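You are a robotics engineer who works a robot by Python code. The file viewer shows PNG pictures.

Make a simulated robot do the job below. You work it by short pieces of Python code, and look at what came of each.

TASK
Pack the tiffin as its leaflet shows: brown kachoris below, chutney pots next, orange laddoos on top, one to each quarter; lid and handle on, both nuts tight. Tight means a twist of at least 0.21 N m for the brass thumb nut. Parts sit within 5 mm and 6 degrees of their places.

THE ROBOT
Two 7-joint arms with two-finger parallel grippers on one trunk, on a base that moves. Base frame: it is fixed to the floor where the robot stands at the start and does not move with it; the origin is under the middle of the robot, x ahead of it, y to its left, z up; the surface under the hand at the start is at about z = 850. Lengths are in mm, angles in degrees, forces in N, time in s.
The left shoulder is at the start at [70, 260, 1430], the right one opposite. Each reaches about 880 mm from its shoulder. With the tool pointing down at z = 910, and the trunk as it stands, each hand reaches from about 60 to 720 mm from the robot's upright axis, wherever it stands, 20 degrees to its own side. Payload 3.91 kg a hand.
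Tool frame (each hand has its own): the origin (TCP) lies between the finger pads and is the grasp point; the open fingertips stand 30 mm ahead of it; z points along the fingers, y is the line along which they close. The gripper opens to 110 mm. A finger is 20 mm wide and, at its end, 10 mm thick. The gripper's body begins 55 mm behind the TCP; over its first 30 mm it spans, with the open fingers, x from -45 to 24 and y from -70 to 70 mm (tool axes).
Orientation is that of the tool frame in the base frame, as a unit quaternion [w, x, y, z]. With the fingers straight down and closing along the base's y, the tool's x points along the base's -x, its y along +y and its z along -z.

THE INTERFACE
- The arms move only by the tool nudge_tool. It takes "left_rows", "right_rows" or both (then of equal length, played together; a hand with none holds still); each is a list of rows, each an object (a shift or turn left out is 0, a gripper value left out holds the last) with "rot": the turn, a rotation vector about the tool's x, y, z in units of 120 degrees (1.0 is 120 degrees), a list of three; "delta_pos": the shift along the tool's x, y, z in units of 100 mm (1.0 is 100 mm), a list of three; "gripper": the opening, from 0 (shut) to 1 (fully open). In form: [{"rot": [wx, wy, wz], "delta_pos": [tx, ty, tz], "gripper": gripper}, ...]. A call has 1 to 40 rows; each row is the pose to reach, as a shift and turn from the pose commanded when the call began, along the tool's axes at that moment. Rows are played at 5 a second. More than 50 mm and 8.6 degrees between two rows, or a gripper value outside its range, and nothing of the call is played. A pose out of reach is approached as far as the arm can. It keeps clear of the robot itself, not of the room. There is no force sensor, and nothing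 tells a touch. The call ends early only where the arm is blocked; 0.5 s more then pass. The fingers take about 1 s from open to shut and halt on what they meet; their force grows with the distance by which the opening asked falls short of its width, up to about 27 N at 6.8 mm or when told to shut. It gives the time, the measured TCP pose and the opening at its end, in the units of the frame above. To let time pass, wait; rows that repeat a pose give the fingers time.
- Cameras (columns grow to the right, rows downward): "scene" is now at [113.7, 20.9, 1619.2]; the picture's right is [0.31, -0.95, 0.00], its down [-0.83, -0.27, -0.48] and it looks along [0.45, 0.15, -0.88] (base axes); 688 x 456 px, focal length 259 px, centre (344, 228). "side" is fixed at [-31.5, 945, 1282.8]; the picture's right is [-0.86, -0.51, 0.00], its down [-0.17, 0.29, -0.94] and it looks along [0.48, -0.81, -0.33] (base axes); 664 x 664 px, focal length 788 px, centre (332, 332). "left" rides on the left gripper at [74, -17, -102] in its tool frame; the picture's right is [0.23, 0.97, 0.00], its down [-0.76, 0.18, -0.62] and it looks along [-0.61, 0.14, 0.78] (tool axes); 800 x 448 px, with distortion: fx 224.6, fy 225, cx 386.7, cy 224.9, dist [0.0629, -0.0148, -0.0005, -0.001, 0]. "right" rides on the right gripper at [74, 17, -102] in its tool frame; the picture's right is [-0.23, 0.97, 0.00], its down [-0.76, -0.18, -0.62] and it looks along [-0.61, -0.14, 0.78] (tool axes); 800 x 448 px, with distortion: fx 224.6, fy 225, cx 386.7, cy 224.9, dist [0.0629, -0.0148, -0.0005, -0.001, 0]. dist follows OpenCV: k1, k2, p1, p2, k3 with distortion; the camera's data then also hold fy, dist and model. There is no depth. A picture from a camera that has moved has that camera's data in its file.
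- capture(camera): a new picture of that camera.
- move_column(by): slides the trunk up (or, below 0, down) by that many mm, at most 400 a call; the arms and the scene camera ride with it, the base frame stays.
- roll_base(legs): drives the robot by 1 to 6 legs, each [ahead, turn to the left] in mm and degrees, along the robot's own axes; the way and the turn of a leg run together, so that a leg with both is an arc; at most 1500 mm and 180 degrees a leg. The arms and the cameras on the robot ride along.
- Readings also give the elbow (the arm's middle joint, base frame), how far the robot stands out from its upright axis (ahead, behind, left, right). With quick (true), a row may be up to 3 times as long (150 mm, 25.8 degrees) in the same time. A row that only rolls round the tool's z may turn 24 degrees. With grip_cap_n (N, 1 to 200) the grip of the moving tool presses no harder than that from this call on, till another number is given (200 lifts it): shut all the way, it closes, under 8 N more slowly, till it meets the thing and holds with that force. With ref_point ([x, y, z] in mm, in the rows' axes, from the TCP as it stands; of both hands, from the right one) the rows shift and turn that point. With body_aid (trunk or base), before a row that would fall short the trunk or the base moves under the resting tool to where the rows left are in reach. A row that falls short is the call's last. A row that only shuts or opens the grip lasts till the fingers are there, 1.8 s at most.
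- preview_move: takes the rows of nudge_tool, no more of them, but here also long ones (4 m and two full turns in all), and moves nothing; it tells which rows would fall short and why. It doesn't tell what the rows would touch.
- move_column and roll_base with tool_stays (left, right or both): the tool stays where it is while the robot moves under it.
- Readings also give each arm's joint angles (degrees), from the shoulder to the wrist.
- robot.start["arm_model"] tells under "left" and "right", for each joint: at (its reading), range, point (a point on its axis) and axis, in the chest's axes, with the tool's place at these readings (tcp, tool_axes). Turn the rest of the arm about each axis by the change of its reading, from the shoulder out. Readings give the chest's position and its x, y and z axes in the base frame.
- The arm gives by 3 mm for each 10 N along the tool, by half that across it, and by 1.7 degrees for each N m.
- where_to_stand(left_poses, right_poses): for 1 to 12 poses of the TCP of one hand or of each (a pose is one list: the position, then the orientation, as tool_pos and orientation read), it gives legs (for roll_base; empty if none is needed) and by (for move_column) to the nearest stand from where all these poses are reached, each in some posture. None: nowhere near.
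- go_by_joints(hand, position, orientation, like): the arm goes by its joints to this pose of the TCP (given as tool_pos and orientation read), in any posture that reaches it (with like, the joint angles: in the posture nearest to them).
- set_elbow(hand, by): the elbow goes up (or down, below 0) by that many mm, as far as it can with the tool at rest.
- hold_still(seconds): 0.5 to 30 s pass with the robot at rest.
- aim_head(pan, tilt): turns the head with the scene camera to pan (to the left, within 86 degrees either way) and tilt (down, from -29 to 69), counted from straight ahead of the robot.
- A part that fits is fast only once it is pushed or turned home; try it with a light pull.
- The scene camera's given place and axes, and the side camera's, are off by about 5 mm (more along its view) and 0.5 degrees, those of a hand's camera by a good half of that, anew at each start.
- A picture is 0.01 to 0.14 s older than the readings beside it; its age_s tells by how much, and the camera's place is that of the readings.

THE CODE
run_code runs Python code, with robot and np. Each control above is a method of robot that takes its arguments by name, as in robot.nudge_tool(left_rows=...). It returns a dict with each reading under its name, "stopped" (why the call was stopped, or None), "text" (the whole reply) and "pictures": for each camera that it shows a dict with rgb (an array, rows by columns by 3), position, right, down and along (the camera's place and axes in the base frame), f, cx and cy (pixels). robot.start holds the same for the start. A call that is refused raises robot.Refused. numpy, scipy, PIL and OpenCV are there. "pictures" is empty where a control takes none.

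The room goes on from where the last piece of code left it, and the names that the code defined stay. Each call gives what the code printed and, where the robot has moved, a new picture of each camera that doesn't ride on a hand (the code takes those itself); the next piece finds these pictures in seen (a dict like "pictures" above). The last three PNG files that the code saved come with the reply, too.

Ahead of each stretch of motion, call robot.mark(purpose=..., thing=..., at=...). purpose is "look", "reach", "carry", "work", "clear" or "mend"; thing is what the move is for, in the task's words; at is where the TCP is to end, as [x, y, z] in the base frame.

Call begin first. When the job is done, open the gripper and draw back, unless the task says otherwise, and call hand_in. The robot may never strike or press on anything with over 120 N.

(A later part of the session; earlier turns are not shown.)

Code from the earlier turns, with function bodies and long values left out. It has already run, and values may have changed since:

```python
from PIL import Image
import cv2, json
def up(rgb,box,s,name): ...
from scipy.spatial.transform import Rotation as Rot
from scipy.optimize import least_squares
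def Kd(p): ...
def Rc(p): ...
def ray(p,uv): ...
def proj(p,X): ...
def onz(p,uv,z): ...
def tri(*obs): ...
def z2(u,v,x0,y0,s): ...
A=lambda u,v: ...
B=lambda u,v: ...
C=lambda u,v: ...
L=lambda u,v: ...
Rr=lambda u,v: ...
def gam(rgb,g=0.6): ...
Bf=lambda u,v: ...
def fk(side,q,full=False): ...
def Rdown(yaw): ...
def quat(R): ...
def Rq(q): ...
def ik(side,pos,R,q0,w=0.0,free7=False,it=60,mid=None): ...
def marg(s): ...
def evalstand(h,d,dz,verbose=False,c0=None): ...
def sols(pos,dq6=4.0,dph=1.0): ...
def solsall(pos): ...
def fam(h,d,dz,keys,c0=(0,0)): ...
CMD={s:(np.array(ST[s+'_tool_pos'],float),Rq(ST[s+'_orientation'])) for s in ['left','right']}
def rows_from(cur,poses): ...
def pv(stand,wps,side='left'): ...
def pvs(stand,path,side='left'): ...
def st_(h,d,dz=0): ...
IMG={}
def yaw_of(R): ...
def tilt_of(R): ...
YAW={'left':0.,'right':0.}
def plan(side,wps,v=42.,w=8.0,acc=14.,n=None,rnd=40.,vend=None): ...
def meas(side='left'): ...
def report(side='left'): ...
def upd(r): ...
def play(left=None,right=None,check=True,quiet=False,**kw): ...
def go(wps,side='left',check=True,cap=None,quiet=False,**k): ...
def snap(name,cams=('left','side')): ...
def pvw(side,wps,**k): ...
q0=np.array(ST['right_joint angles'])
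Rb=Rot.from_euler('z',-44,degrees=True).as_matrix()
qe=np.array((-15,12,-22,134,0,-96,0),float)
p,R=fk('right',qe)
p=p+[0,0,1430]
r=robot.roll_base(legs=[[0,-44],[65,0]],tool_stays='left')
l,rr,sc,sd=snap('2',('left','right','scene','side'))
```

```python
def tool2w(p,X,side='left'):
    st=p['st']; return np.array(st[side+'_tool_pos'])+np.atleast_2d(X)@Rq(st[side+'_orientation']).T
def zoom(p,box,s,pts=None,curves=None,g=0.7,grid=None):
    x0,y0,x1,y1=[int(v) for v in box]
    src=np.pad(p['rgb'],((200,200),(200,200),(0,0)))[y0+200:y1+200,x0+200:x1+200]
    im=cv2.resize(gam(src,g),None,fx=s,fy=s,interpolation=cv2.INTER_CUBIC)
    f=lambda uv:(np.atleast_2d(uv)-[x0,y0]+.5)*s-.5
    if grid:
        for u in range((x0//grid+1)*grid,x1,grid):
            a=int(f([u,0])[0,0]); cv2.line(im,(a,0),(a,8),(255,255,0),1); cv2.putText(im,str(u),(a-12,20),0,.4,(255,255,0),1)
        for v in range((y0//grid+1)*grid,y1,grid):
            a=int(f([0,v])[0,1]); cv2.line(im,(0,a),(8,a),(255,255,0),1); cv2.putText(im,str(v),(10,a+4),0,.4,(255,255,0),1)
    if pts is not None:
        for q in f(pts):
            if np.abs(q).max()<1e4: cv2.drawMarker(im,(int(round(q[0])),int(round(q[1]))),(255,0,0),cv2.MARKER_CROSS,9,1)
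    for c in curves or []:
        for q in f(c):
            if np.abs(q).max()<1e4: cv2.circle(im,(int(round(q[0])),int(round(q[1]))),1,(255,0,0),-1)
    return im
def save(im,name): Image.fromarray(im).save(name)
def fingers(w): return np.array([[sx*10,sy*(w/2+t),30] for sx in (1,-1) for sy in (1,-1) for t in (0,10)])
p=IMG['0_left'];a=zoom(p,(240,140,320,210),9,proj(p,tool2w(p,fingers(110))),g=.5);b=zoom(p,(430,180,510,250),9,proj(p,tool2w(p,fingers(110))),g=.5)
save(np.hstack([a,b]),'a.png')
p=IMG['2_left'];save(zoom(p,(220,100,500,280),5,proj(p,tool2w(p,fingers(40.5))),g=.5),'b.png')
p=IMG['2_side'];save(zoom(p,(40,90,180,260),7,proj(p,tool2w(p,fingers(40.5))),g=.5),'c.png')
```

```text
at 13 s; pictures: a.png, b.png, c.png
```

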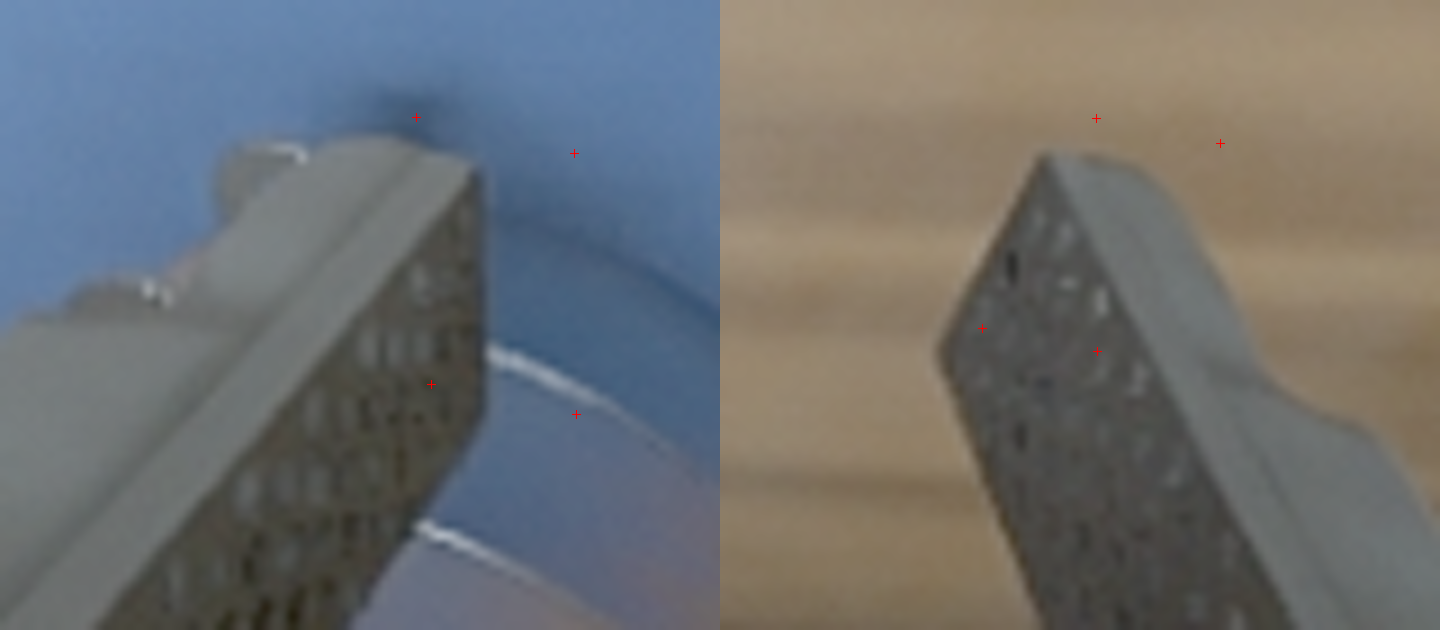

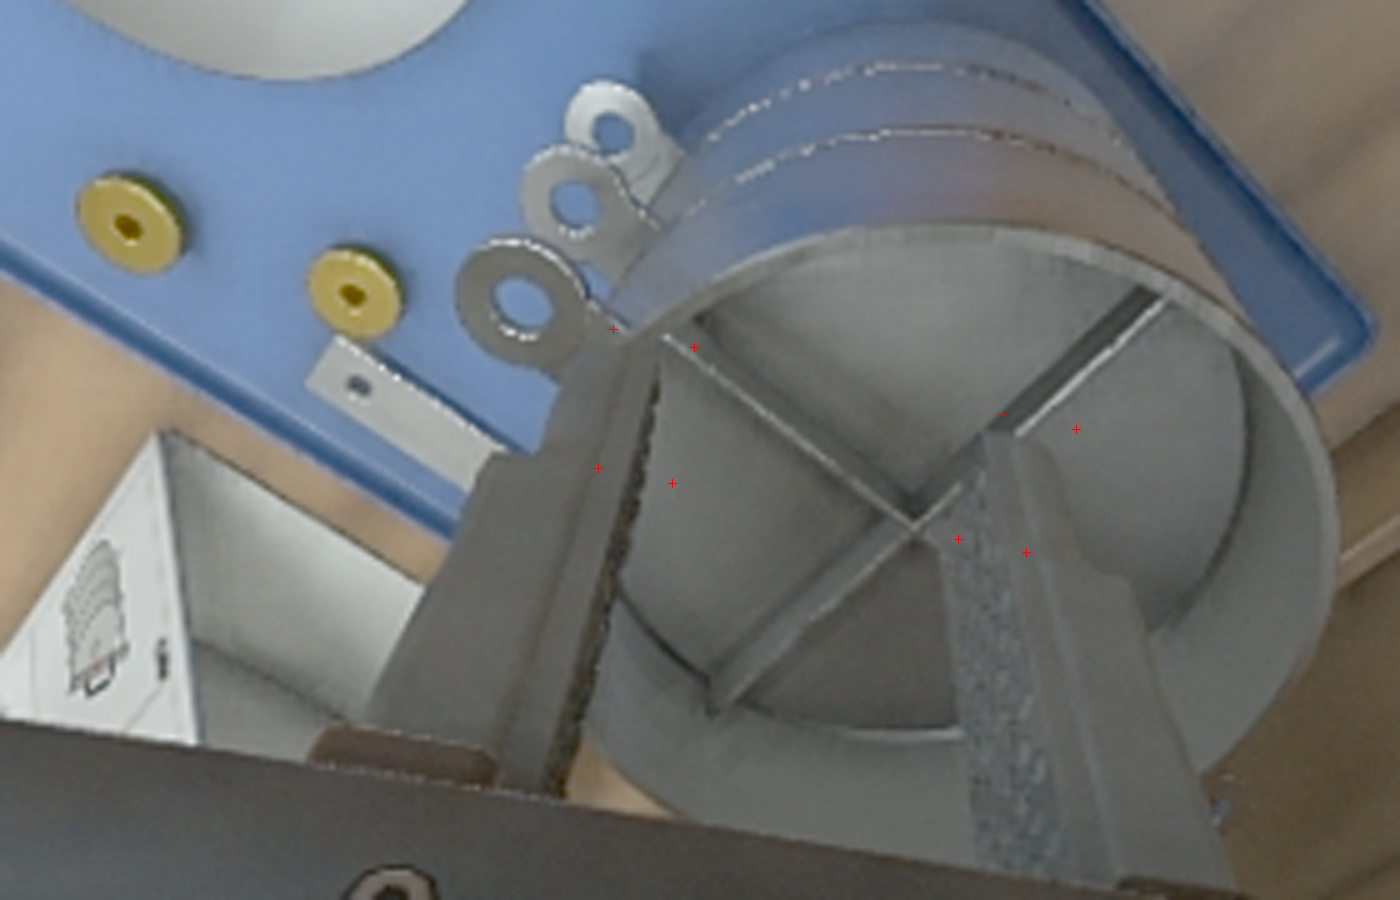

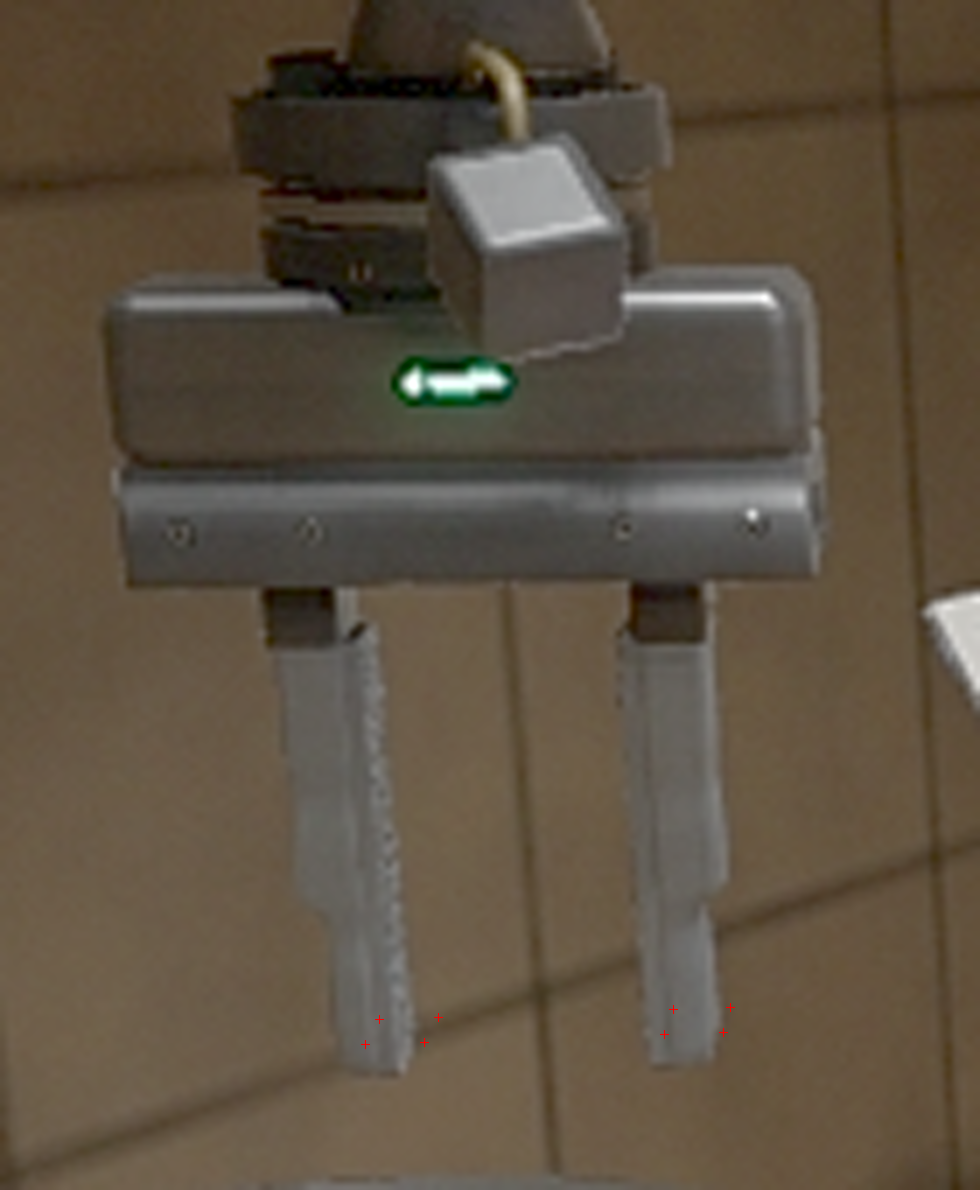

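```python
from scipy.ndimage import map_coordinates, gaussian_filter
def chan(p,kind):
    a=p['rgb'].astype(float); R_,G_,B_=a[...,0],a[...,1],a[...,2]
    if kind=='green': return (G_-(R_+B_)/2)
    if kind=='lum': return a.mean(-1)
    if kind=='dark': return -a.mean(-1)
    if kind=='yel': return (R_+G_)/2-B_
    if kind=='blue': return B_-(R_+G_)/2
    if kind=='white': return B_
    if kind=='red': return R_-B_
def circ(p,X0,r0,kind,dr=None,n=72,ang=None,its=3,sgn=1,fixr=False):
    ch=gaussian_filter(chan(p,kind),.5); X=np.array(X0,float); r=r0; dr=dr or r0*.4
    th=np.radians(np.linspace(*(ang or (0,360)),n,endpoint=False)); U=np.c_[np.cos(th),np.sin(th),0*th]
    for it in range(its):
        rs=np.linspace(r-dr,r+dr,41)
        uv=proj(p,(X+rs[None,:,None]*U[:,None,:]).reshape(-1,3))
        v=map_coordinates(ch,[uv[:,1],uv[:,0]],order=3,mode='nearest').reshape(n,-1)
        g=-np.gradient(v,axis=1); g=np.abs(g) if sgn==0 else g*sgn
        k=g.argmax(1); E=X+rs[k][:,None]*U; ok=(k>0)&(k<40)&(g.max(1)>.25*np.median(g.max(1)))
        f=least_squares(lambda c:np.linalg.norm(E[ok,:2]-c[:2],axis=1)-(r0 if fixr else c[2]),[X[0],X[1],r],loss='cauchy',f_scale=max(.15,dr/12))
        X[:2]=f.x[:2]; r=r0 if fixr else f.x[2]; dr=max(dr*.6,min(dr,1.5))
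    return X,r,proj(p,X)[0],proj(p,E[ok]),np.median(np.abs(f.fun))
OBS=[] # (view,name,uv,sigma)
g0={'0_right':{'p1':(350,81.5),'p2':(297.5,115.5),'p3':(237,147.5)},
'1_right':{'p4':(351.5,170.5),'p1':(375.5,248.5),'p2':(335,249)},
'1_left':{'p1':(141,216),'p2':(135,241),'p3':(126,265)},
'2_left':{'p1':(142.5,216.5),'p2':(137,241.5),'p3':(128.5,265.5)},
'2_right':{'p4':(658,193.5),'p1':(675,243.5),'p2':(613,257)},
'1_scene':{'p1':(443.5,234.5),'p2':(466.5,236),'p3':(496,239.5)},
'2_scene':{'p1':(299.5,228),'p2':(317.5,215.5),'p3':(339.5,201.5),'p4':(338,268)},
'1_side':{'p1':(357.5,309.5),'p2':(368,298),'p3':(382,285),'p4':(469,318.2)}}
ims=[]
for v,d in g0.items():
    for k,uv in d.items():
        p=IMG[v]; X,r,c,E,e=circ(p,onz(p,uv,882),15,'green',dr=7)
        print(v,k,X,'r %.1f'%r,c,'%.2f'%e); OBS.append((v,k,c,.3))
up(gam(IMG['0_right']['rgb']),(520,10,780,130),6,'a.png')
up(gam(IMG['0_left']['rgb']),(140,20,290,160),7,'b.png')
up(gam(IMG['1_left']['rgb']),(210,0,370,190),6,'c.png')
```

```text
0_right p1 [ 571.95 -157.23  882.  ] r 17.2 [349.7   82.55] 0.15
0_right p2 [ 589.73 -228.4   882.  ] r 17.1 [297.04 116.03] 0.13
0_right p3 [ 608.82 -319.35  882.  ] r 17.0 [237.57 148.46] 0.13
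1_right p4 [ 409.82 -209.83  882.  ] r 17.6 [351.19 171.07] 0.10
1_right p1 [ 596.45 -151.2   882.  ] r 16.7 [375.55 248.45] 0.33
1_right p2 [ 615.16 -225.03  882.  ] r 16.8 [334.29 248.78] 0.21
1_left p1 [ 561.27 -165.91  882.  ] r 17.0 [140.59 216.11] 0.14
1_left p2 [ 578.25 -236.51  882.  ] r 16.9 [134.63 240.68] 0.26
1_left p3 [ 596.02 -325.97  882.  ] r 16.7 [125.89 265.81] 0.37
2_left p1 [ 561.97 -167.38  882.  ] r 16.8 [142.21 216.57] 0.19
2_left p2 [ 578.94 -238.01  882.  ] r 16.8 [136.56 240.99] 0.23
2_left p3 [ 596.84 -328.    882.  ] r 16.8 [128.16 266.07] 0.25
2_right p4 [ 416.13 -200.93  882.  ] r 17.3 [656.94 194.06] 0.30
2_right p1 [ 599.48 -142.85  882.  ] r 16.8 [674.84 243.39] 0.80
2_right p2 [ 618.47 -216.3   882.  ] r 17.0 [611.3  256.76] 0.56
1_scene p1 [ 575.15 -164.25  882.  ] r 15.7 [443.36 233.97] 0.37
1_scene p2 [ 590.56 -234.48  882.  ] r 15.1 [466.13 235.96] 0.28
1_scene p3 [ 608.78 -324.12  882.  ] r 15.0 [495.46 238.9 ] 0.23
2_scene p1 [ 570.66 -158.41  882.  ] r 16.9 [299.53 227.27] 0.61
2_scene p2 [ 586.98 -227.5   882.  ] r 15.1 [317.06 215.43] 0.37
2_scene p3 [ 605.97 -317.34  882.  ] r 14.7 [338.87 201.38] 0.17
2_scene p4 [ 392.76 -212.38  882.  ] r 15.7 [338.03 266.94] 0.23
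1_side p1 [ 571.33 -148.47  882.  ] r 15.8 [357.63 309.62] 0.44
1_side p2 [ 587.64 -215.07  882.  ] r 15.3 [368.02 298.11] 0.33
1_side p3 [ 605.3  -300.85  882.  ] r 15.1 [381.72 284.99] 0.47
1_side p4 [ 395.78 -201.05  882.  ] r 15.4 [468.84 318.14] 0.45
at 13 s; pictures: a.png, b.png, c.png
```

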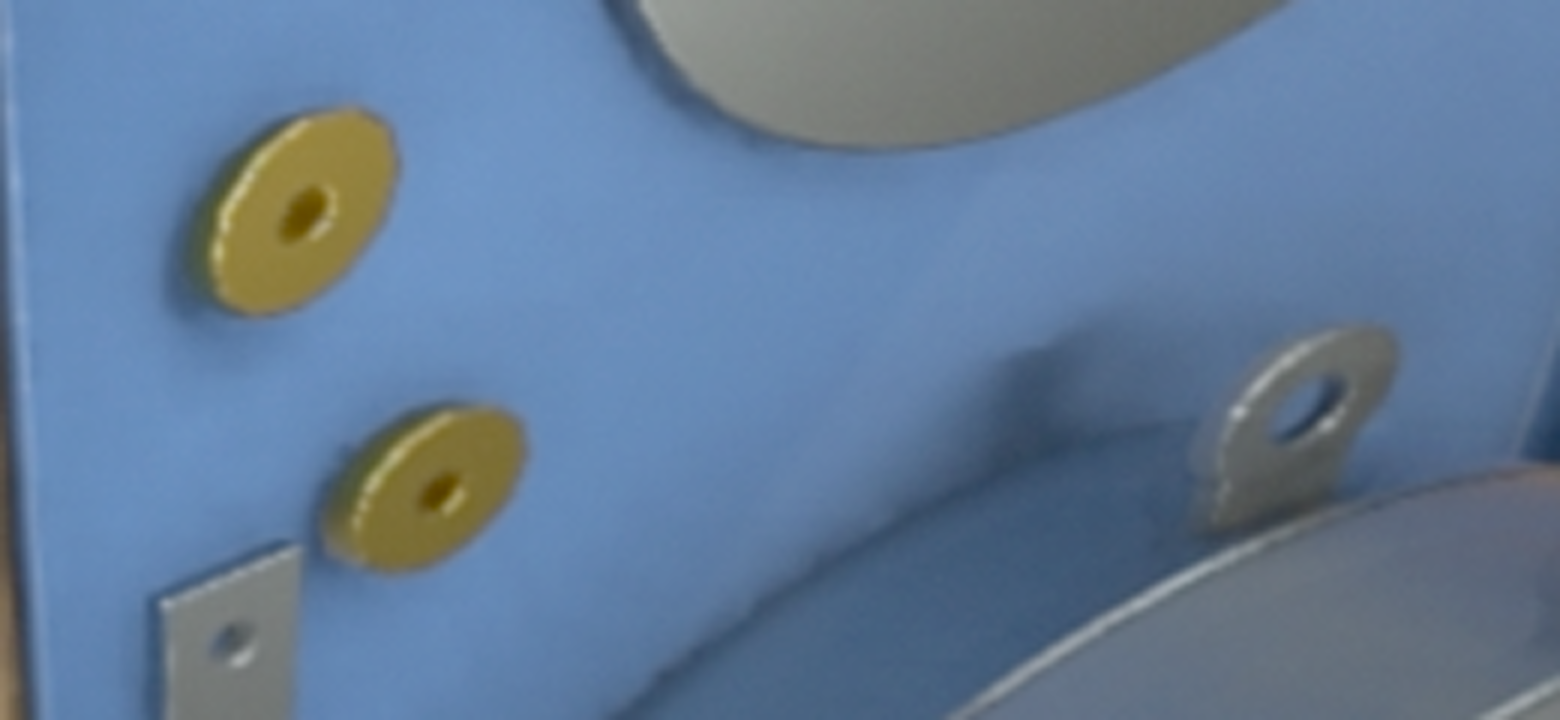

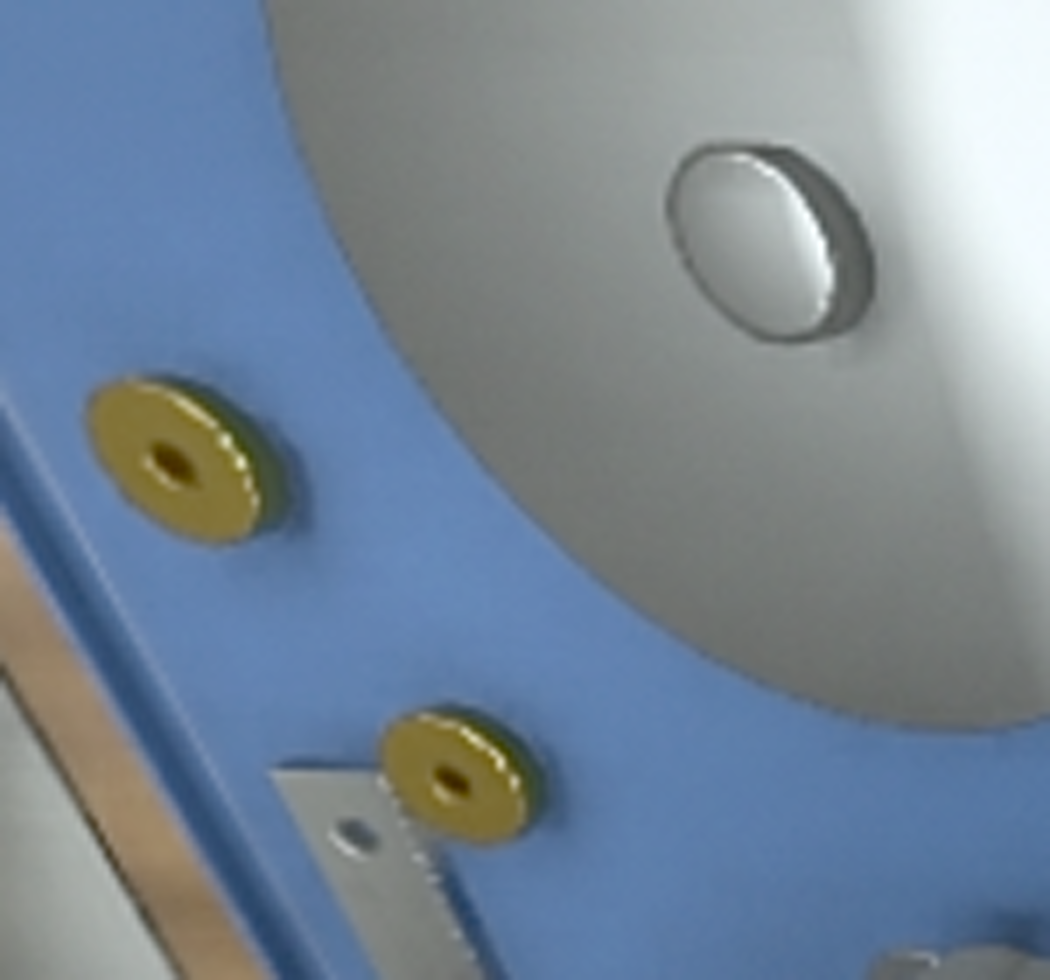

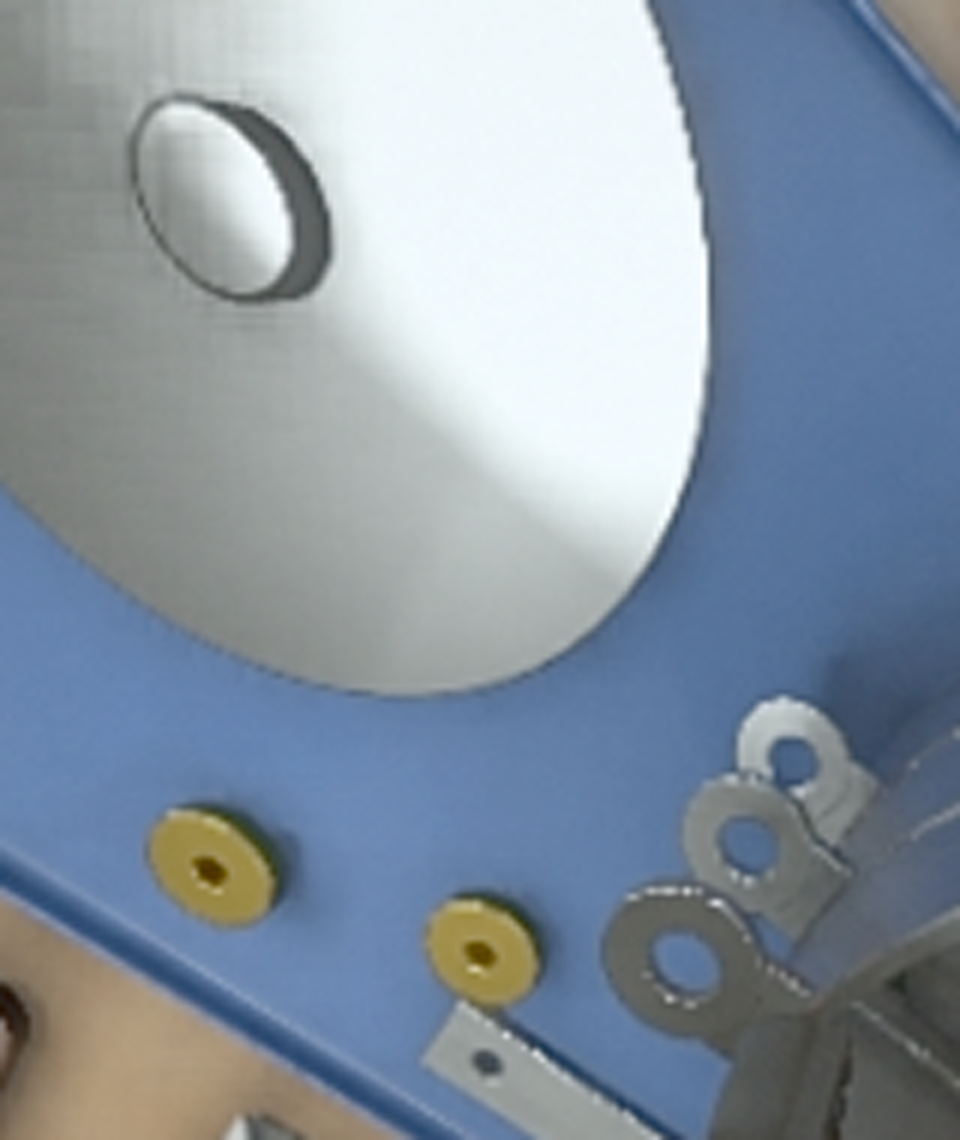

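```python
def add(view,org,s,d,sig=.4):
    for k,(u,v) in d.items(): OBS.append((view,k,np.array(z2(u,v,org[0],org[1],s)),sig))
add('0_right',(520,10),6,{'nut2':(307,213),'nut1':(440,491),'hh':(235,644),'e1':(1310,408),'hc1':(163,601),'hc2':(298,545)})
add('0_left',(140,20),7,{'nut2':(171,463),'nut1':(452,781),'hh':(355,836),'hc1':(275,770),'knob':(750,246)})
add('1_left',(210,0),6,{'nut2':(210,872),'nut1':(480,955),'hh':(487,1064),'hc1':(423,1062),'hc2':(465,1003),'knob':(212,198),'e1':(792,762),'e2':(746,847),'e3':(684,965)})
add('2_left',(220,100),5,{'nut2':(128,228),'nut1':(353,295),'hh':(358,387),'hc1':(305,384),'hc2':(340,337),'e1':(612,132),'e2':(575,205),'e3':(521,303),'x3':(916,529)})
add('0_scene',(140,100),6,{'rRt':(585,545),'rRb':(716,768),'rLt':(105,620),'rLb':(340,830),'knob':(1181,703),'nut1':(1375,588),'nut2':(1412,675),'e3':(1205,358),'e2':(1207,428),'e1':(1206,492),'e3f':(1245,100),'hh':(1430,577),'hhf':(1449,327),'x3':(1232,265)},.5)
add('0_side',(60,300),4,{'rRt':(551,75),'rRb':(591,861),'rLt':(325,442),'rLb':(405,1448)},.7)
add('0_side',(0,240),4,{'knob':(1023,614),'nut1':(893,490),'nut2':(1065,487),'e3':(648,184),'e2':(660,340),'e1':(668,490),'e3f':(112,130),'hh':(897,472)},.7)
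TOBS=[] # (view, tool point, uv, sigma)
def addt(view,org,s,lst,sig=.7):
    for X,(u,v) in lst: TOBS.append((view,np.array(X,float),np.array(z2(u,v,org[0],org[1],s)),sig))
addt('0_left',(240,140),9,[((10,-55,30),(480,170)),((-10,-55,30),(483,412))])
addt('0_left',(430,180),9,[((10,55,30),(326,152)),((-10,55,30),(218,352))])
addt('2_left',(220,100),5,[((10,20.2,30),(988,432)),((-10,20.2,30),(940,548))])
addt('2_side',(40,90),7,[((10,20.2,30),(402,1073)),((10,-20.2,30),(652,1064))])
addt('0_right',(0,0),2,[((10,55,30),(939,331)),((-10,55,30),(936,384)),((10,-55,30),(596,404)),((-10,-55,30),(620,447))],1.)
addt('0_side',(40,0),4,[((10,55,30),(232,1025))],1.5)
CAL={c:np.zeros(6) for c in ['scene','side','left','right']}
def cal(p,d=None,e=None):
    d=CAL[p['cam']] if d is None else d
    R=Rc(p); q=dict(p); pos=np.array(p['position'],float)+R@d[:3]; R=R@Rot.from_rotvec(d[3:],degrees=True).as_matrix()
    if e is not None:
        c=np.array(p['st'][p['cam']+'_tool_pos']) if p['cam'] in('left','right') else pos
        Re=Rot.from_rotvec(e[3:],degrees=True).as_matrix(); pos=c+Re@(pos-c)+e[:3]; R=Re@R
    q['position']=pos; q['right'],q['down'],q['along']=R.T; return q
LM={};VE={}
def BA(verbose=True,sp=.6,sr=.12):
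    views=sorted({o[0] for o in OBS}|{o[0] for o in TOBS}); hv=[v for v in views if IMG[v]['cam']!='side']
    names=[k for k in sorted({o[1] for o in OBS}) if sum(o[1]==k for o in OBS)>1]
    X0=[LM[k] if k in LM else tri(*[(cal(IMG[o[0]]),o[2]) for o in OBS if o[1]==k])[0] for k in names]
    cams=list(CAL); x0=np.r_[np.concatenate([CAL[c] for c in cams]),np.concatenate([VE.get(v,np.zeros(6)) for v in hv]),np.ravel(X0)]
    ob={v:[o for o in OBS if o[0]==v and o[1] in names] for v in views}; tb={v:[o for o in TOBS if o[0]==v] for v in views}
    def un(x): return {c:x[6*i:6*i+6] for i,c in enumerate(cams)},{v:x[24+6*i:30+6*i] for i,v in enumerate(hv)},dict(zip(names,x[24+6*len(hv):].reshape(-1,3)))
    def res(x,det=False):
        C_,E_,L_=un(x); r=[];D=[]
        for v in views:
            p=IMG[v]
            if ob[v]:
                e=proj(cal(p,C_[p['cam']],E_.get(v)),[L_[o[1]] for o in ob[v]])-[o[2] for o in ob[v]]
                r.append((e/np.array([o[3] for o in ob[v]])[:,None]).ravel()); D+=[(v,o[1],ee) for o,ee in zip(ob[v],e)]
            if tb[v]:
                sd='right' if p['cam']=='right' else 'left'
                e=proj(cal(p,C_[p['cam']]),tool2w(p,[o[1] for o in tb[v]],sd))-[o[2] for o in tb[v]]
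                r.append((e/np.array([o[3] for o in tb[v]])[:,None]).ravel()); D+=[(v,str(o[1]),ee) for o,ee in zip(tb[v],e)]
        for c in cams: r.append(C_[c]/(np.array([5,5,8,.5,.5,.5]) if c in('scene','side') else np.array([3,3,4,.4,.4,.4])))
        for v in hv: r.append(E_[v]/np.array([sp]*3+[sr]*3))
        return D if det else np.concatenate(r)
    f=least_squares(res,x0,loss='soft_l1',f_scale=2,max_nfev=25); C_,E_,L_=un(f.x); CAL.update(C_);VE.update(E_);LM.update(L_)
    if verbose:
        print('cost',f.cost,len(f.fun))
        for c in cams: print(c,CAL[c])
        for v in hv: print(v,VE[v])
        for k in names: print(k,LM[k])
        for d in res(f.x,True):
            if np.linalg.norm(d[2])>1.2: print('big',d)
BA()
```

```text
cost 43.76691080992729 264
scene [-1.27 -0.86  7.59 -0.03 -0.39 -0.34]
side [ 1.63 -1.74  0.27  0.23  0.09 -0.18]
left [ 4.18 -1.81  4.05  0.11  0.11 -0.55]
right [ 1.59 -5.76  1.6  -0.12  0.2   0.19]
0_left [-0.03  0.07  0.08 -0.02 -0.01 -0.02]
0_right [ 0.36 -0.1   0.52 -0.   -0.07 -0.03]
0_scene [ 0.03 -0.04  0.   -0.03 -0.01 -0.01]
1_left [ 0.13 -0.5   0.14 -0.04 -0.    0.02]
1_right [-0.27  0.3  -0.22  0.03  0.02  0.06]
1_scene [-0.02  0.03 -0.04  0.01  0.02  0.03]
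2_left [-0.41 -0.08  0.04  0.02  0.06  0.01]
2_right [ 0.07  0.01 -0.12 -0.01  0.04 -0.03]
2_scene [ 0.04  0.01  0.01  0.01 -0.02  0.01]
e1 [654.76 217.13 900.91]
e2 [654.89 217.21 953.92]
e3 [ 654.88  217.78 1007.01]
e3f [ 855.29  261.73 1006.63]
hc1 [656.57  68.94 858.78]
hc2 [652.29  91.87 859.24]
hh [667.09  83.07 861.06]
knob [529.76 190.35 875.28]
nut1 [646.03 110.08 866.37]
nut2 [595.52  74.59 866.46]
p1 [ 569.33 -151.85  888.71]
p2 [ 586.42 -220.69  888.43]
p3 [ 604.57 -307.71  888.62]
p4 [ 394.89 -207.08  888.52]
rLb [318.94 600.59 857.95]
rLt [ 320.04  598.28 1062.68]
rRb [418.25 425.17 856.98]
rRt [ 418.75  423.34 1060.99]
x3 [754.36 237.01 975.38]
big ('0_left', '[ 10. -55.  30.]', array([ 0.82, -1.46]))
big ('0_left', '[-10. -55.  30.]', array([1.24, 1.38]))
big ('0_left', '[10. 55. 30.]', array([ 1.18, -0.61]))
big ('0_right', '[10. 55. 30.]', array([-1.34, -1.04]))
big ('0_right', '[ 10. -55.  30.]', array([-0.36, -1.24]))
big ('0_side', '[10. 55. 30.]', array([1.25, 0.69]))
big ('2_left', '[10.  20.2 30. ]', array([-2.71, -1.27]))
big ('2_left', '[-10.   20.2  30. ]', array([-2.15,  0.94]))
at 13 s; pictures: none, as the robot has not moved
```

```python
def V(name): 
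    p=IMG[name]; return cal(p,e=VE.get(name))
def ring(c,r,n=90):
    th=np.linspace(0,2*np.pi,n,endpoint=False); return np.array(c,float)+np.c_[r*np.cos(th),r*np.sin(th),0*th]
def fitc(obs,c0,r0,fixz=None):
    """obs: list of (cam,[uv..]) on one horizontal circle"""
    def res(x):
        z=x[2] if fixz is None else fixz
        return np.concatenate([[np.linalg.norm(onz(p,uv,z)[:2]-x[:2])-x[3] for uv in U] for p,U in obs])
    f=least_squares(res,[*c0,r0]); return f.x,np.abs(f.fun).max()
Z=lambda L_,o,s:[z2(u,v,o[0],o[1],s) for u,v in L_]
p=V('2_left'); s0=V('0_side')
rimL=Z([(700,287),(800,243),(950,221),(1100,250),(1250,338),(1320,440),(1338,550),(1300,665),(1230,745),(600,765),(670,815)],(220,100),5)
rimS=Z([(103,160),(150,192),(250,204),(350,205),(450,197),(550,178),(640,122),(580,88),(480,73),(380,73),(250,87),(170,108)],(0,240),4)
print('rim',fitc([(p,rimL),(s0,rimS)],(755,238,1010),86))
flo=Z([(1243,380),(1247,450),(1220,560),(1170,620),(900,738),(800,720),(660,648),(625,598)],(220,100),5)
for z in (956,958,960,962): print('floor',fitc([(p,flo)],(755,238,z),84,fixz=z))
for nm,uv in [('x',(916,529)),('a',(668,337)),('b',(1165,298)),('c',(722,712))]: print(nm,onz(p,z2(*uv,220,100,5),975))
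print('xbottom',[onz(p,z2(911,500,220,100,5),z) for z in (956,960,964)])
c=np.array([754.6,238,1010])
save(zoom(p,(290,90,500,280),6,None,[proj(p,ring(c,86)),proj(p,ring(c-[0,0,50],84))],g=.5),'a.png')
save(zoom(s0,(10,245,190,420),6,None,[proj(s0,ring(c-[0,0,53*i],86)) for i in range(4)],g=.5),'b.png')
```

```text
rim (array([ 753.06,  237.09, 1014.25,   84.53]), np.float64(5.343391384245734))
floor (array([ 757.39,  234.36, 2200.64,   82.98]), np.float64(1.105472495944909))
floor (array([ 756.29,  234.99, 2203.58,   82.3 ]), np.float64(1.0964339709240107))
floor (array([755.2 , 235.62, 960.  ,  81.62]), np.float64(1.0873539808131625))
floor (array([754.11, 236.26, 962.  ,  80.94]), np.float64(1.0782840983147395))
x [754.43 236.97 975.  ]
a [683.28 221.79 975.  ]
b [737.92 309.64 975.  ]
c [772.42 161.21 975.  ]
xbottom [array([757.41, 234.57, 956.  ]), array([755.22, 235.83, 960.  ]), array([753.03, 237.09, 964.  ])]
at 13 s; pictures: a.png, b.png
```

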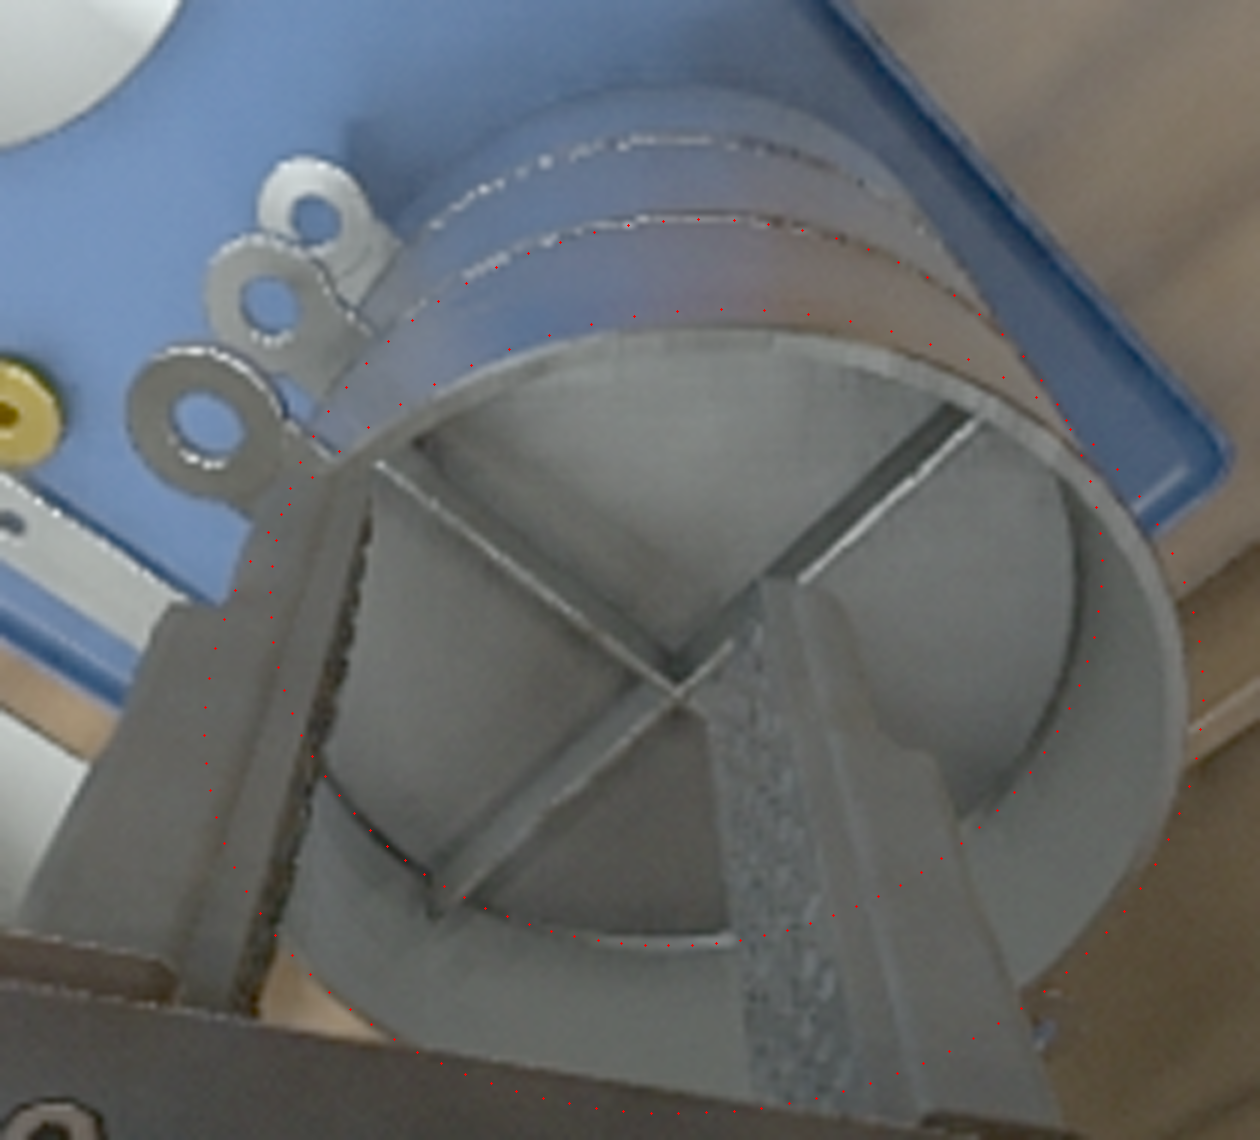

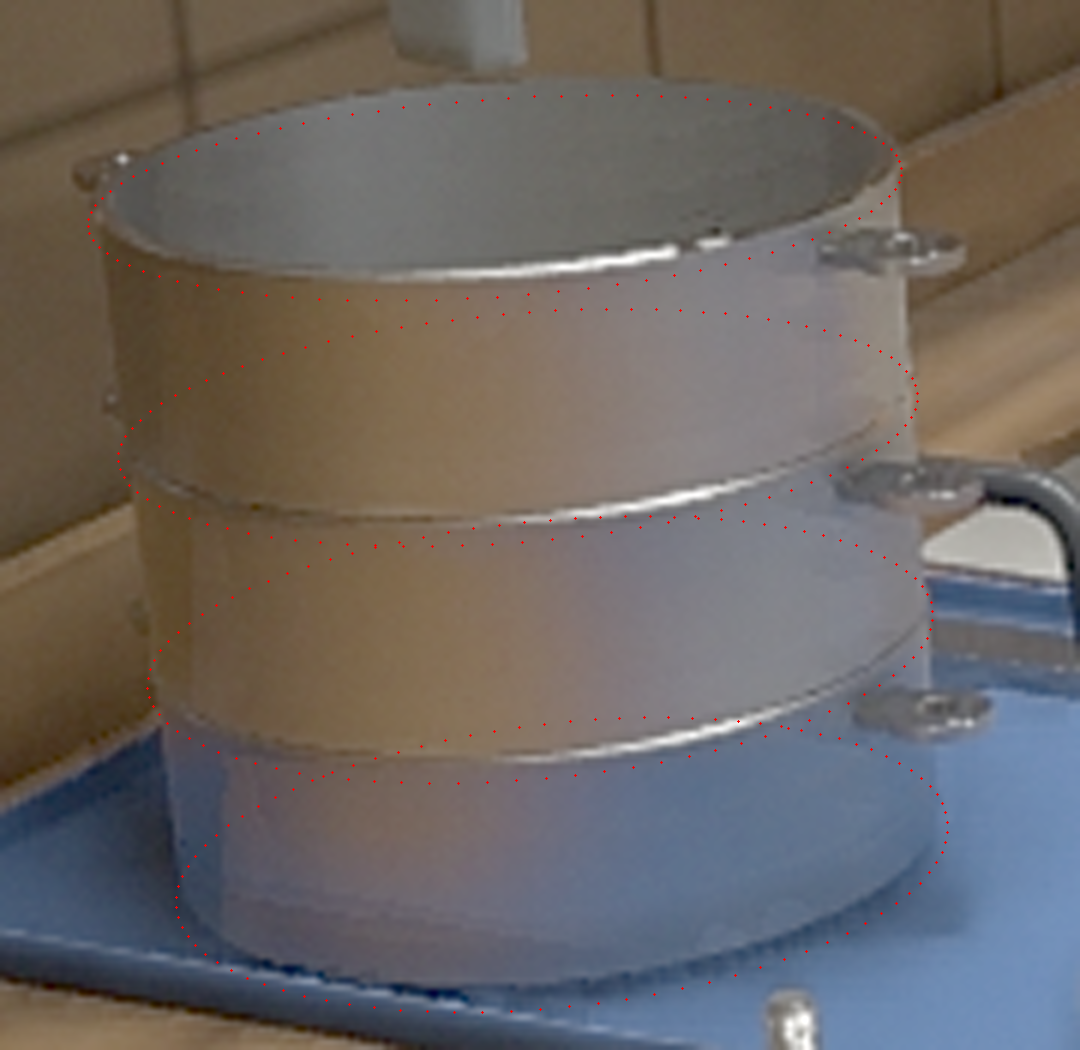

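```python
CMD['left']=(meas()[0],Rdown(-50.1)); YAW['left']=-50.1
def dirv(a): return np.array([np.cos(np.radians(a)),np.sin(np.radians(a)),0])
g=np.array([754,237.1,0])+15*dirv(-77.5)
robot.mark(purpose='reach',thing='top tin, by its divider',at=[g[0],g[1],996])
go([(g[0],g[1],1085,-77.5,24),(g[0],g[1],1030,-77.5,24)],rnd=45)
l,sd=snap('3')
p=V('3_left')
save(zoom(p,(100,60,660,330),3,proj(p,[LM['x3'],LM['e3'],LM['e3f'],*tool2w(p,fingers(24))]),[proj(p,ring((753.5,237.1,1014.3),84.5))],g=.6),'a.png')
```

```text
left t 16.4 pos [ 756.7  221.7 1029.4] yaw -77.66 tilt [-0.14 -0.18] w 24.0 | meas-cmd [-0.55 -0.76 -0.6 ] [-0.14 -0.18 -0.16] | q [87.5, 86.0, -118.5, 82.9, -59.0, 3.4, 54.5] stopped None
at 16 s; pictures: scene, side, a.png
```

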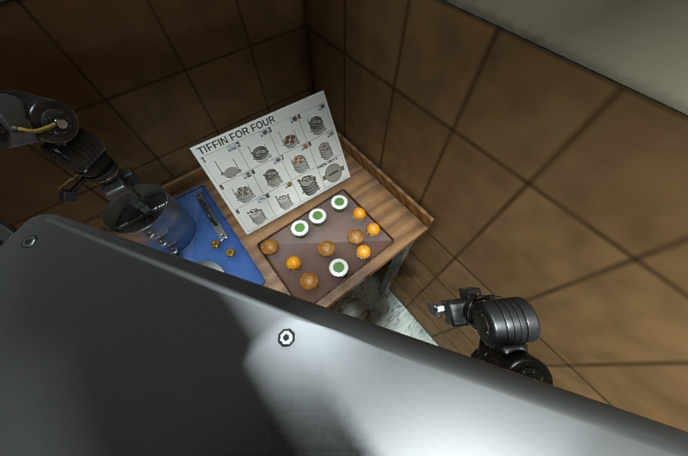

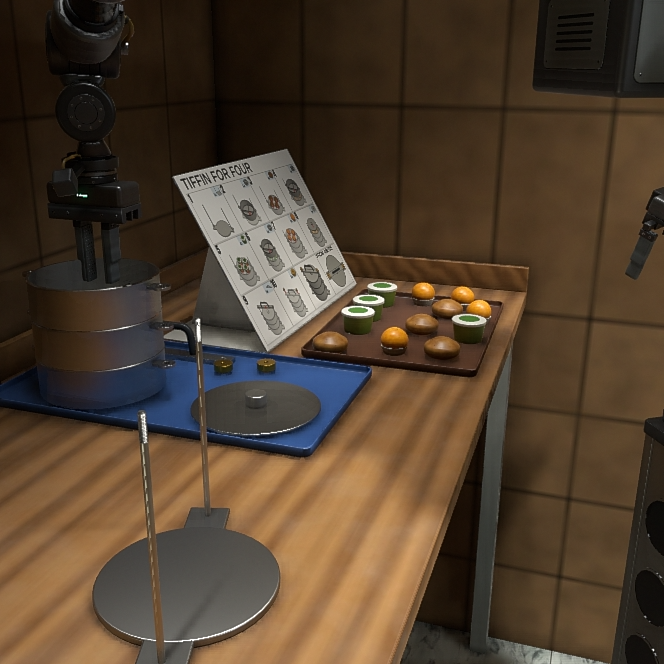

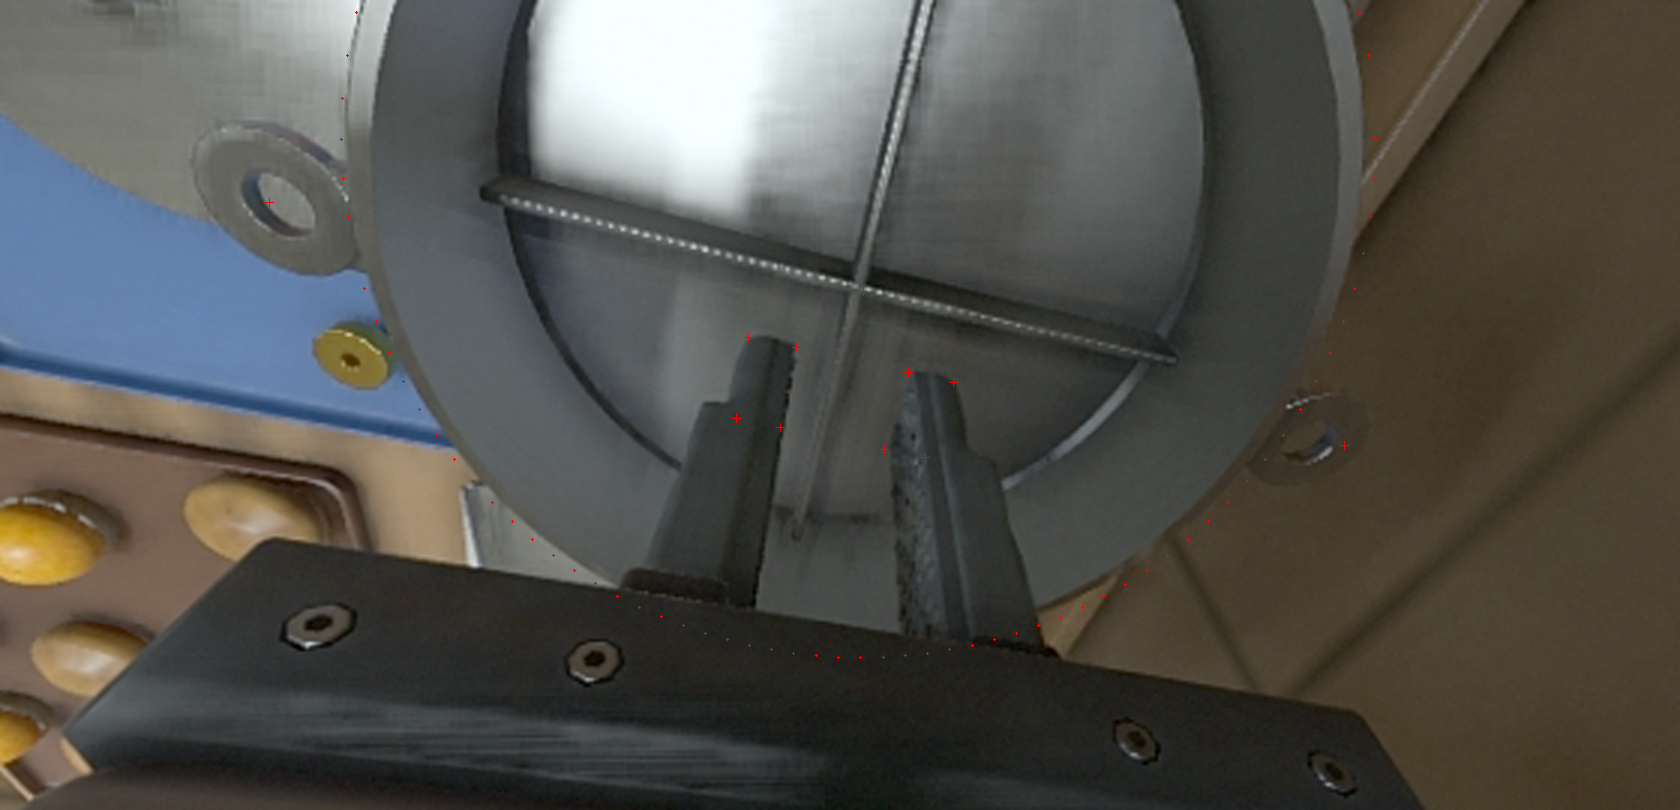

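```python
print(proj(p,[LM['nut1'],LM['nut2']]))
a=zoom(p,(155,90,235,200),7,g=.55);b=zoom(p,(500,160,580,270),7,g=.4);c=zoom(p,(335,135,435,245),7,g=.45)
save(np.hstack([a,c,b]),'a.png')
```

```text
[[263.96 173.68]
 [216.44 180.29]]
at 16 s; pictures: a.png
```

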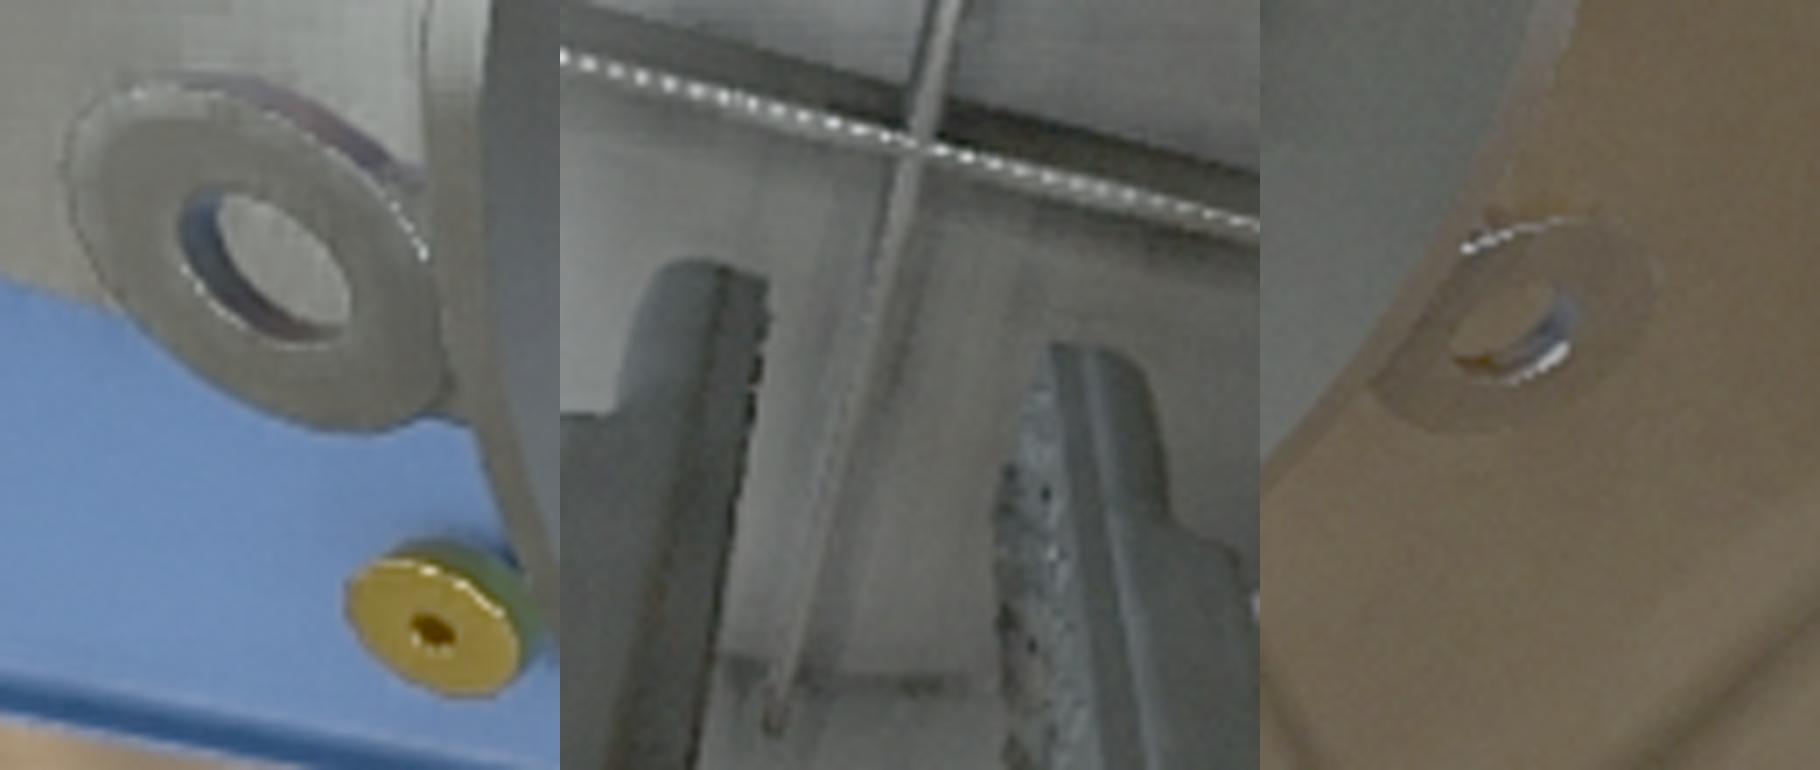

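```python
add('3_left',(155,90),7,{'e3':(265,262),'nut2':(432,630)})
add('3_left',(335,135),7,{'x3':(916-560,148),'d3c':(772-560,732)})
add('2_left',(290,90),6,{'d3c':(437,915)},.7)
add('3_left',(500,160),7,{'e3f':(1514-1260,330)},.6)
addt('3_left',(335,135),7,[((10.5,-12,30),(768-560,275)),((10.5,12,30),(1050-560,342)),((-10.5,12,30),(995-560,510))],.5)
TOBS[:]=[(v,np.array([np.sign(X[0])*10.5,X[1],X[2]]),uv,s) for v,X,uv,s in TOBS]
# the far eyelet was only half visible in the side view
OBS[:]=[o for o in OBS if not(o[0]=='0_side' and o[1]=='e3f')]
BA()
p=V('3_left');p2=V('2_left');s0=V('0_side')
rim3=Z([(348,110),(355,240),(400,375),(480,490),(600,578),(1050,608),(1150,555),(1270,420),(1340,290),(1364,120)],(100,60),3)
print('rim',fitc([(p,rim3),(p2,rimL),(s0,rimS[:6])],(755,238,1010),86))
flo3=Z([(498,100),(510,235),(545,330),(600,410),(670,467),(1020,484),(1120,410),(1185,300),(1204,150)],(100,60),3)
print('floor',fitc([(p,flo3),(p2,flo)],(755,238,962),82))
for nm,uv in [('x',(855,287)),('L',(484,194)),('R',(1176,360)),('top',(928,0)),('bot',(796,538))]: print(nm,onz(p,z2(*uv,100,60,3),LM['x3'][2]))
print(np.linalg.norm(LM['e3']-LM['e3f']),np.linalg.norm(LM['rLt']-LM['rRt']))
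```

```text
cost 76.71873896917566 286
scene [-1.07 -2.39  9.13 -0.15 -0.39 -0.36]
side [ 2.02 -1.58  0.21  0.23  0.08 -0.19]
left [ 3.69 -1.41  4.11  0.13  0.14 -0.53]
right [ 1.58 -5.79  1.61 -0.11  0.19  0.2 ]
0_left [-0.17  0.07  0.06 -0.02  0.01 -0.04]
0_right [ 0.35 -0.12  0.37 -0.01 -0.06 -0.04]
0_scene [ 0.09 -0.02 -0.03 -0.03 -0.02 -0.  ]
1_left [ 0.15 -0.37  0.09 -0.04  0.01  0.  ]
1_right [-0.29  0.31 -0.24  0.03  0.02  0.06]
1_scene [-0.04 -0.   -0.03 -0.    0.03  0.01]
2_left [-0.41 -0.04 -0.09  0.03  0.07 -0.01]
2_right [ 0.07  0.01 -0.12 -0.01  0.04 -0.03]
2_scene [ 0.03  0.05  0.04  0.03 -0.03  0.02]
3_left [ 0.19 -0.06  0.4  -0.01 -0.01  0.05]
d3c [768.68 161.39 979.51]
e1 [654.7  216.84 900.85]
e2 [654.9  216.77 953.63]
e3 [ 655.14  216.86 1005.81]
e3f [ 846.48  259.26 1008.71]
hc1 [656.44  68.75 858.76]
hc2 [652.17  91.66 859.25]
hh [666.96  82.88 861.01]
knob [529.68 190.11 875.18]
nut1 [645.92 109.87 866.33]
nut2 [595.38  74.45 866.43]
p1 [ 569.17 -151.9   888.61]
p2 [ 586.25 -220.72  888.31]
p3 [ 604.37 -307.67  888.49]
p4 [ 394.79 -207.11  888.45]
rLb [319.25 599.92 857.08]
rLt [ 320.58  597.38 1062.02]
rRb [418.46 424.55 856.39]
rRt [ 419.08  422.59 1060.57]
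x3 [752.55 237.24 977.91]
big ('0_left', '[ 10.5 -55.   30. ]', array([ 1.47, -2.87]))
big ('0_left', '[-10.5 -55.   30. ]', array([1.87, 1.54]))
big ('0_left', '[10.5 55.  30. ]', array([ 2.19, -1.82]))
big ('0_right', '[10.5 55.  30. ]', array([-1.28, -1.72]))
big ('0_right', '[-10.5  55.   30. ]', array([0.28, 1.89]))
big ('0_right', '[ 10.5 -55.   30. ]', array([-0.68, -1.76]))
big ('0_right', '[-10.5 -55.   30. ]', array([1.34, 1.06]))
big ('0_side', '[10.5 55.  30. ]', array([1.39, 0.61]))
big ('2_left', '[10.5 20.2 30. ]', array([-1.79, -2.53]))
big ('2_left', '[-10.5  20.2  30. ]', array([-1.75,  1.02]))
big ('3_left', '[ 10.5 -12.   30. ]', array([1.52, 0.34]))
big ('3_left', '[10.5 12.  30. ]', array([-1.43, -0.88]))
big ('3_left', '[-10.5  12.   30. ]', array([-2.05,  1.83]))
rim (array([ 752.16,  236.64, 1013.48,   83.69]), np.float64(3.0394332806082076))
floor (array([752.11, 236.85, 966.76,  79.81]), np.float64(2.6422665993544285))
x [751.91 237.2  977.91]
L [675.17 220.55 977.91]
R [829.95 254.57 977.91]
top [741.48 288.94 977.91]
bot [769.22 160.11 977.91]
196.00362292332034 200.64033653434066
at 16 s; pictures: none, as the robot has not moved
```

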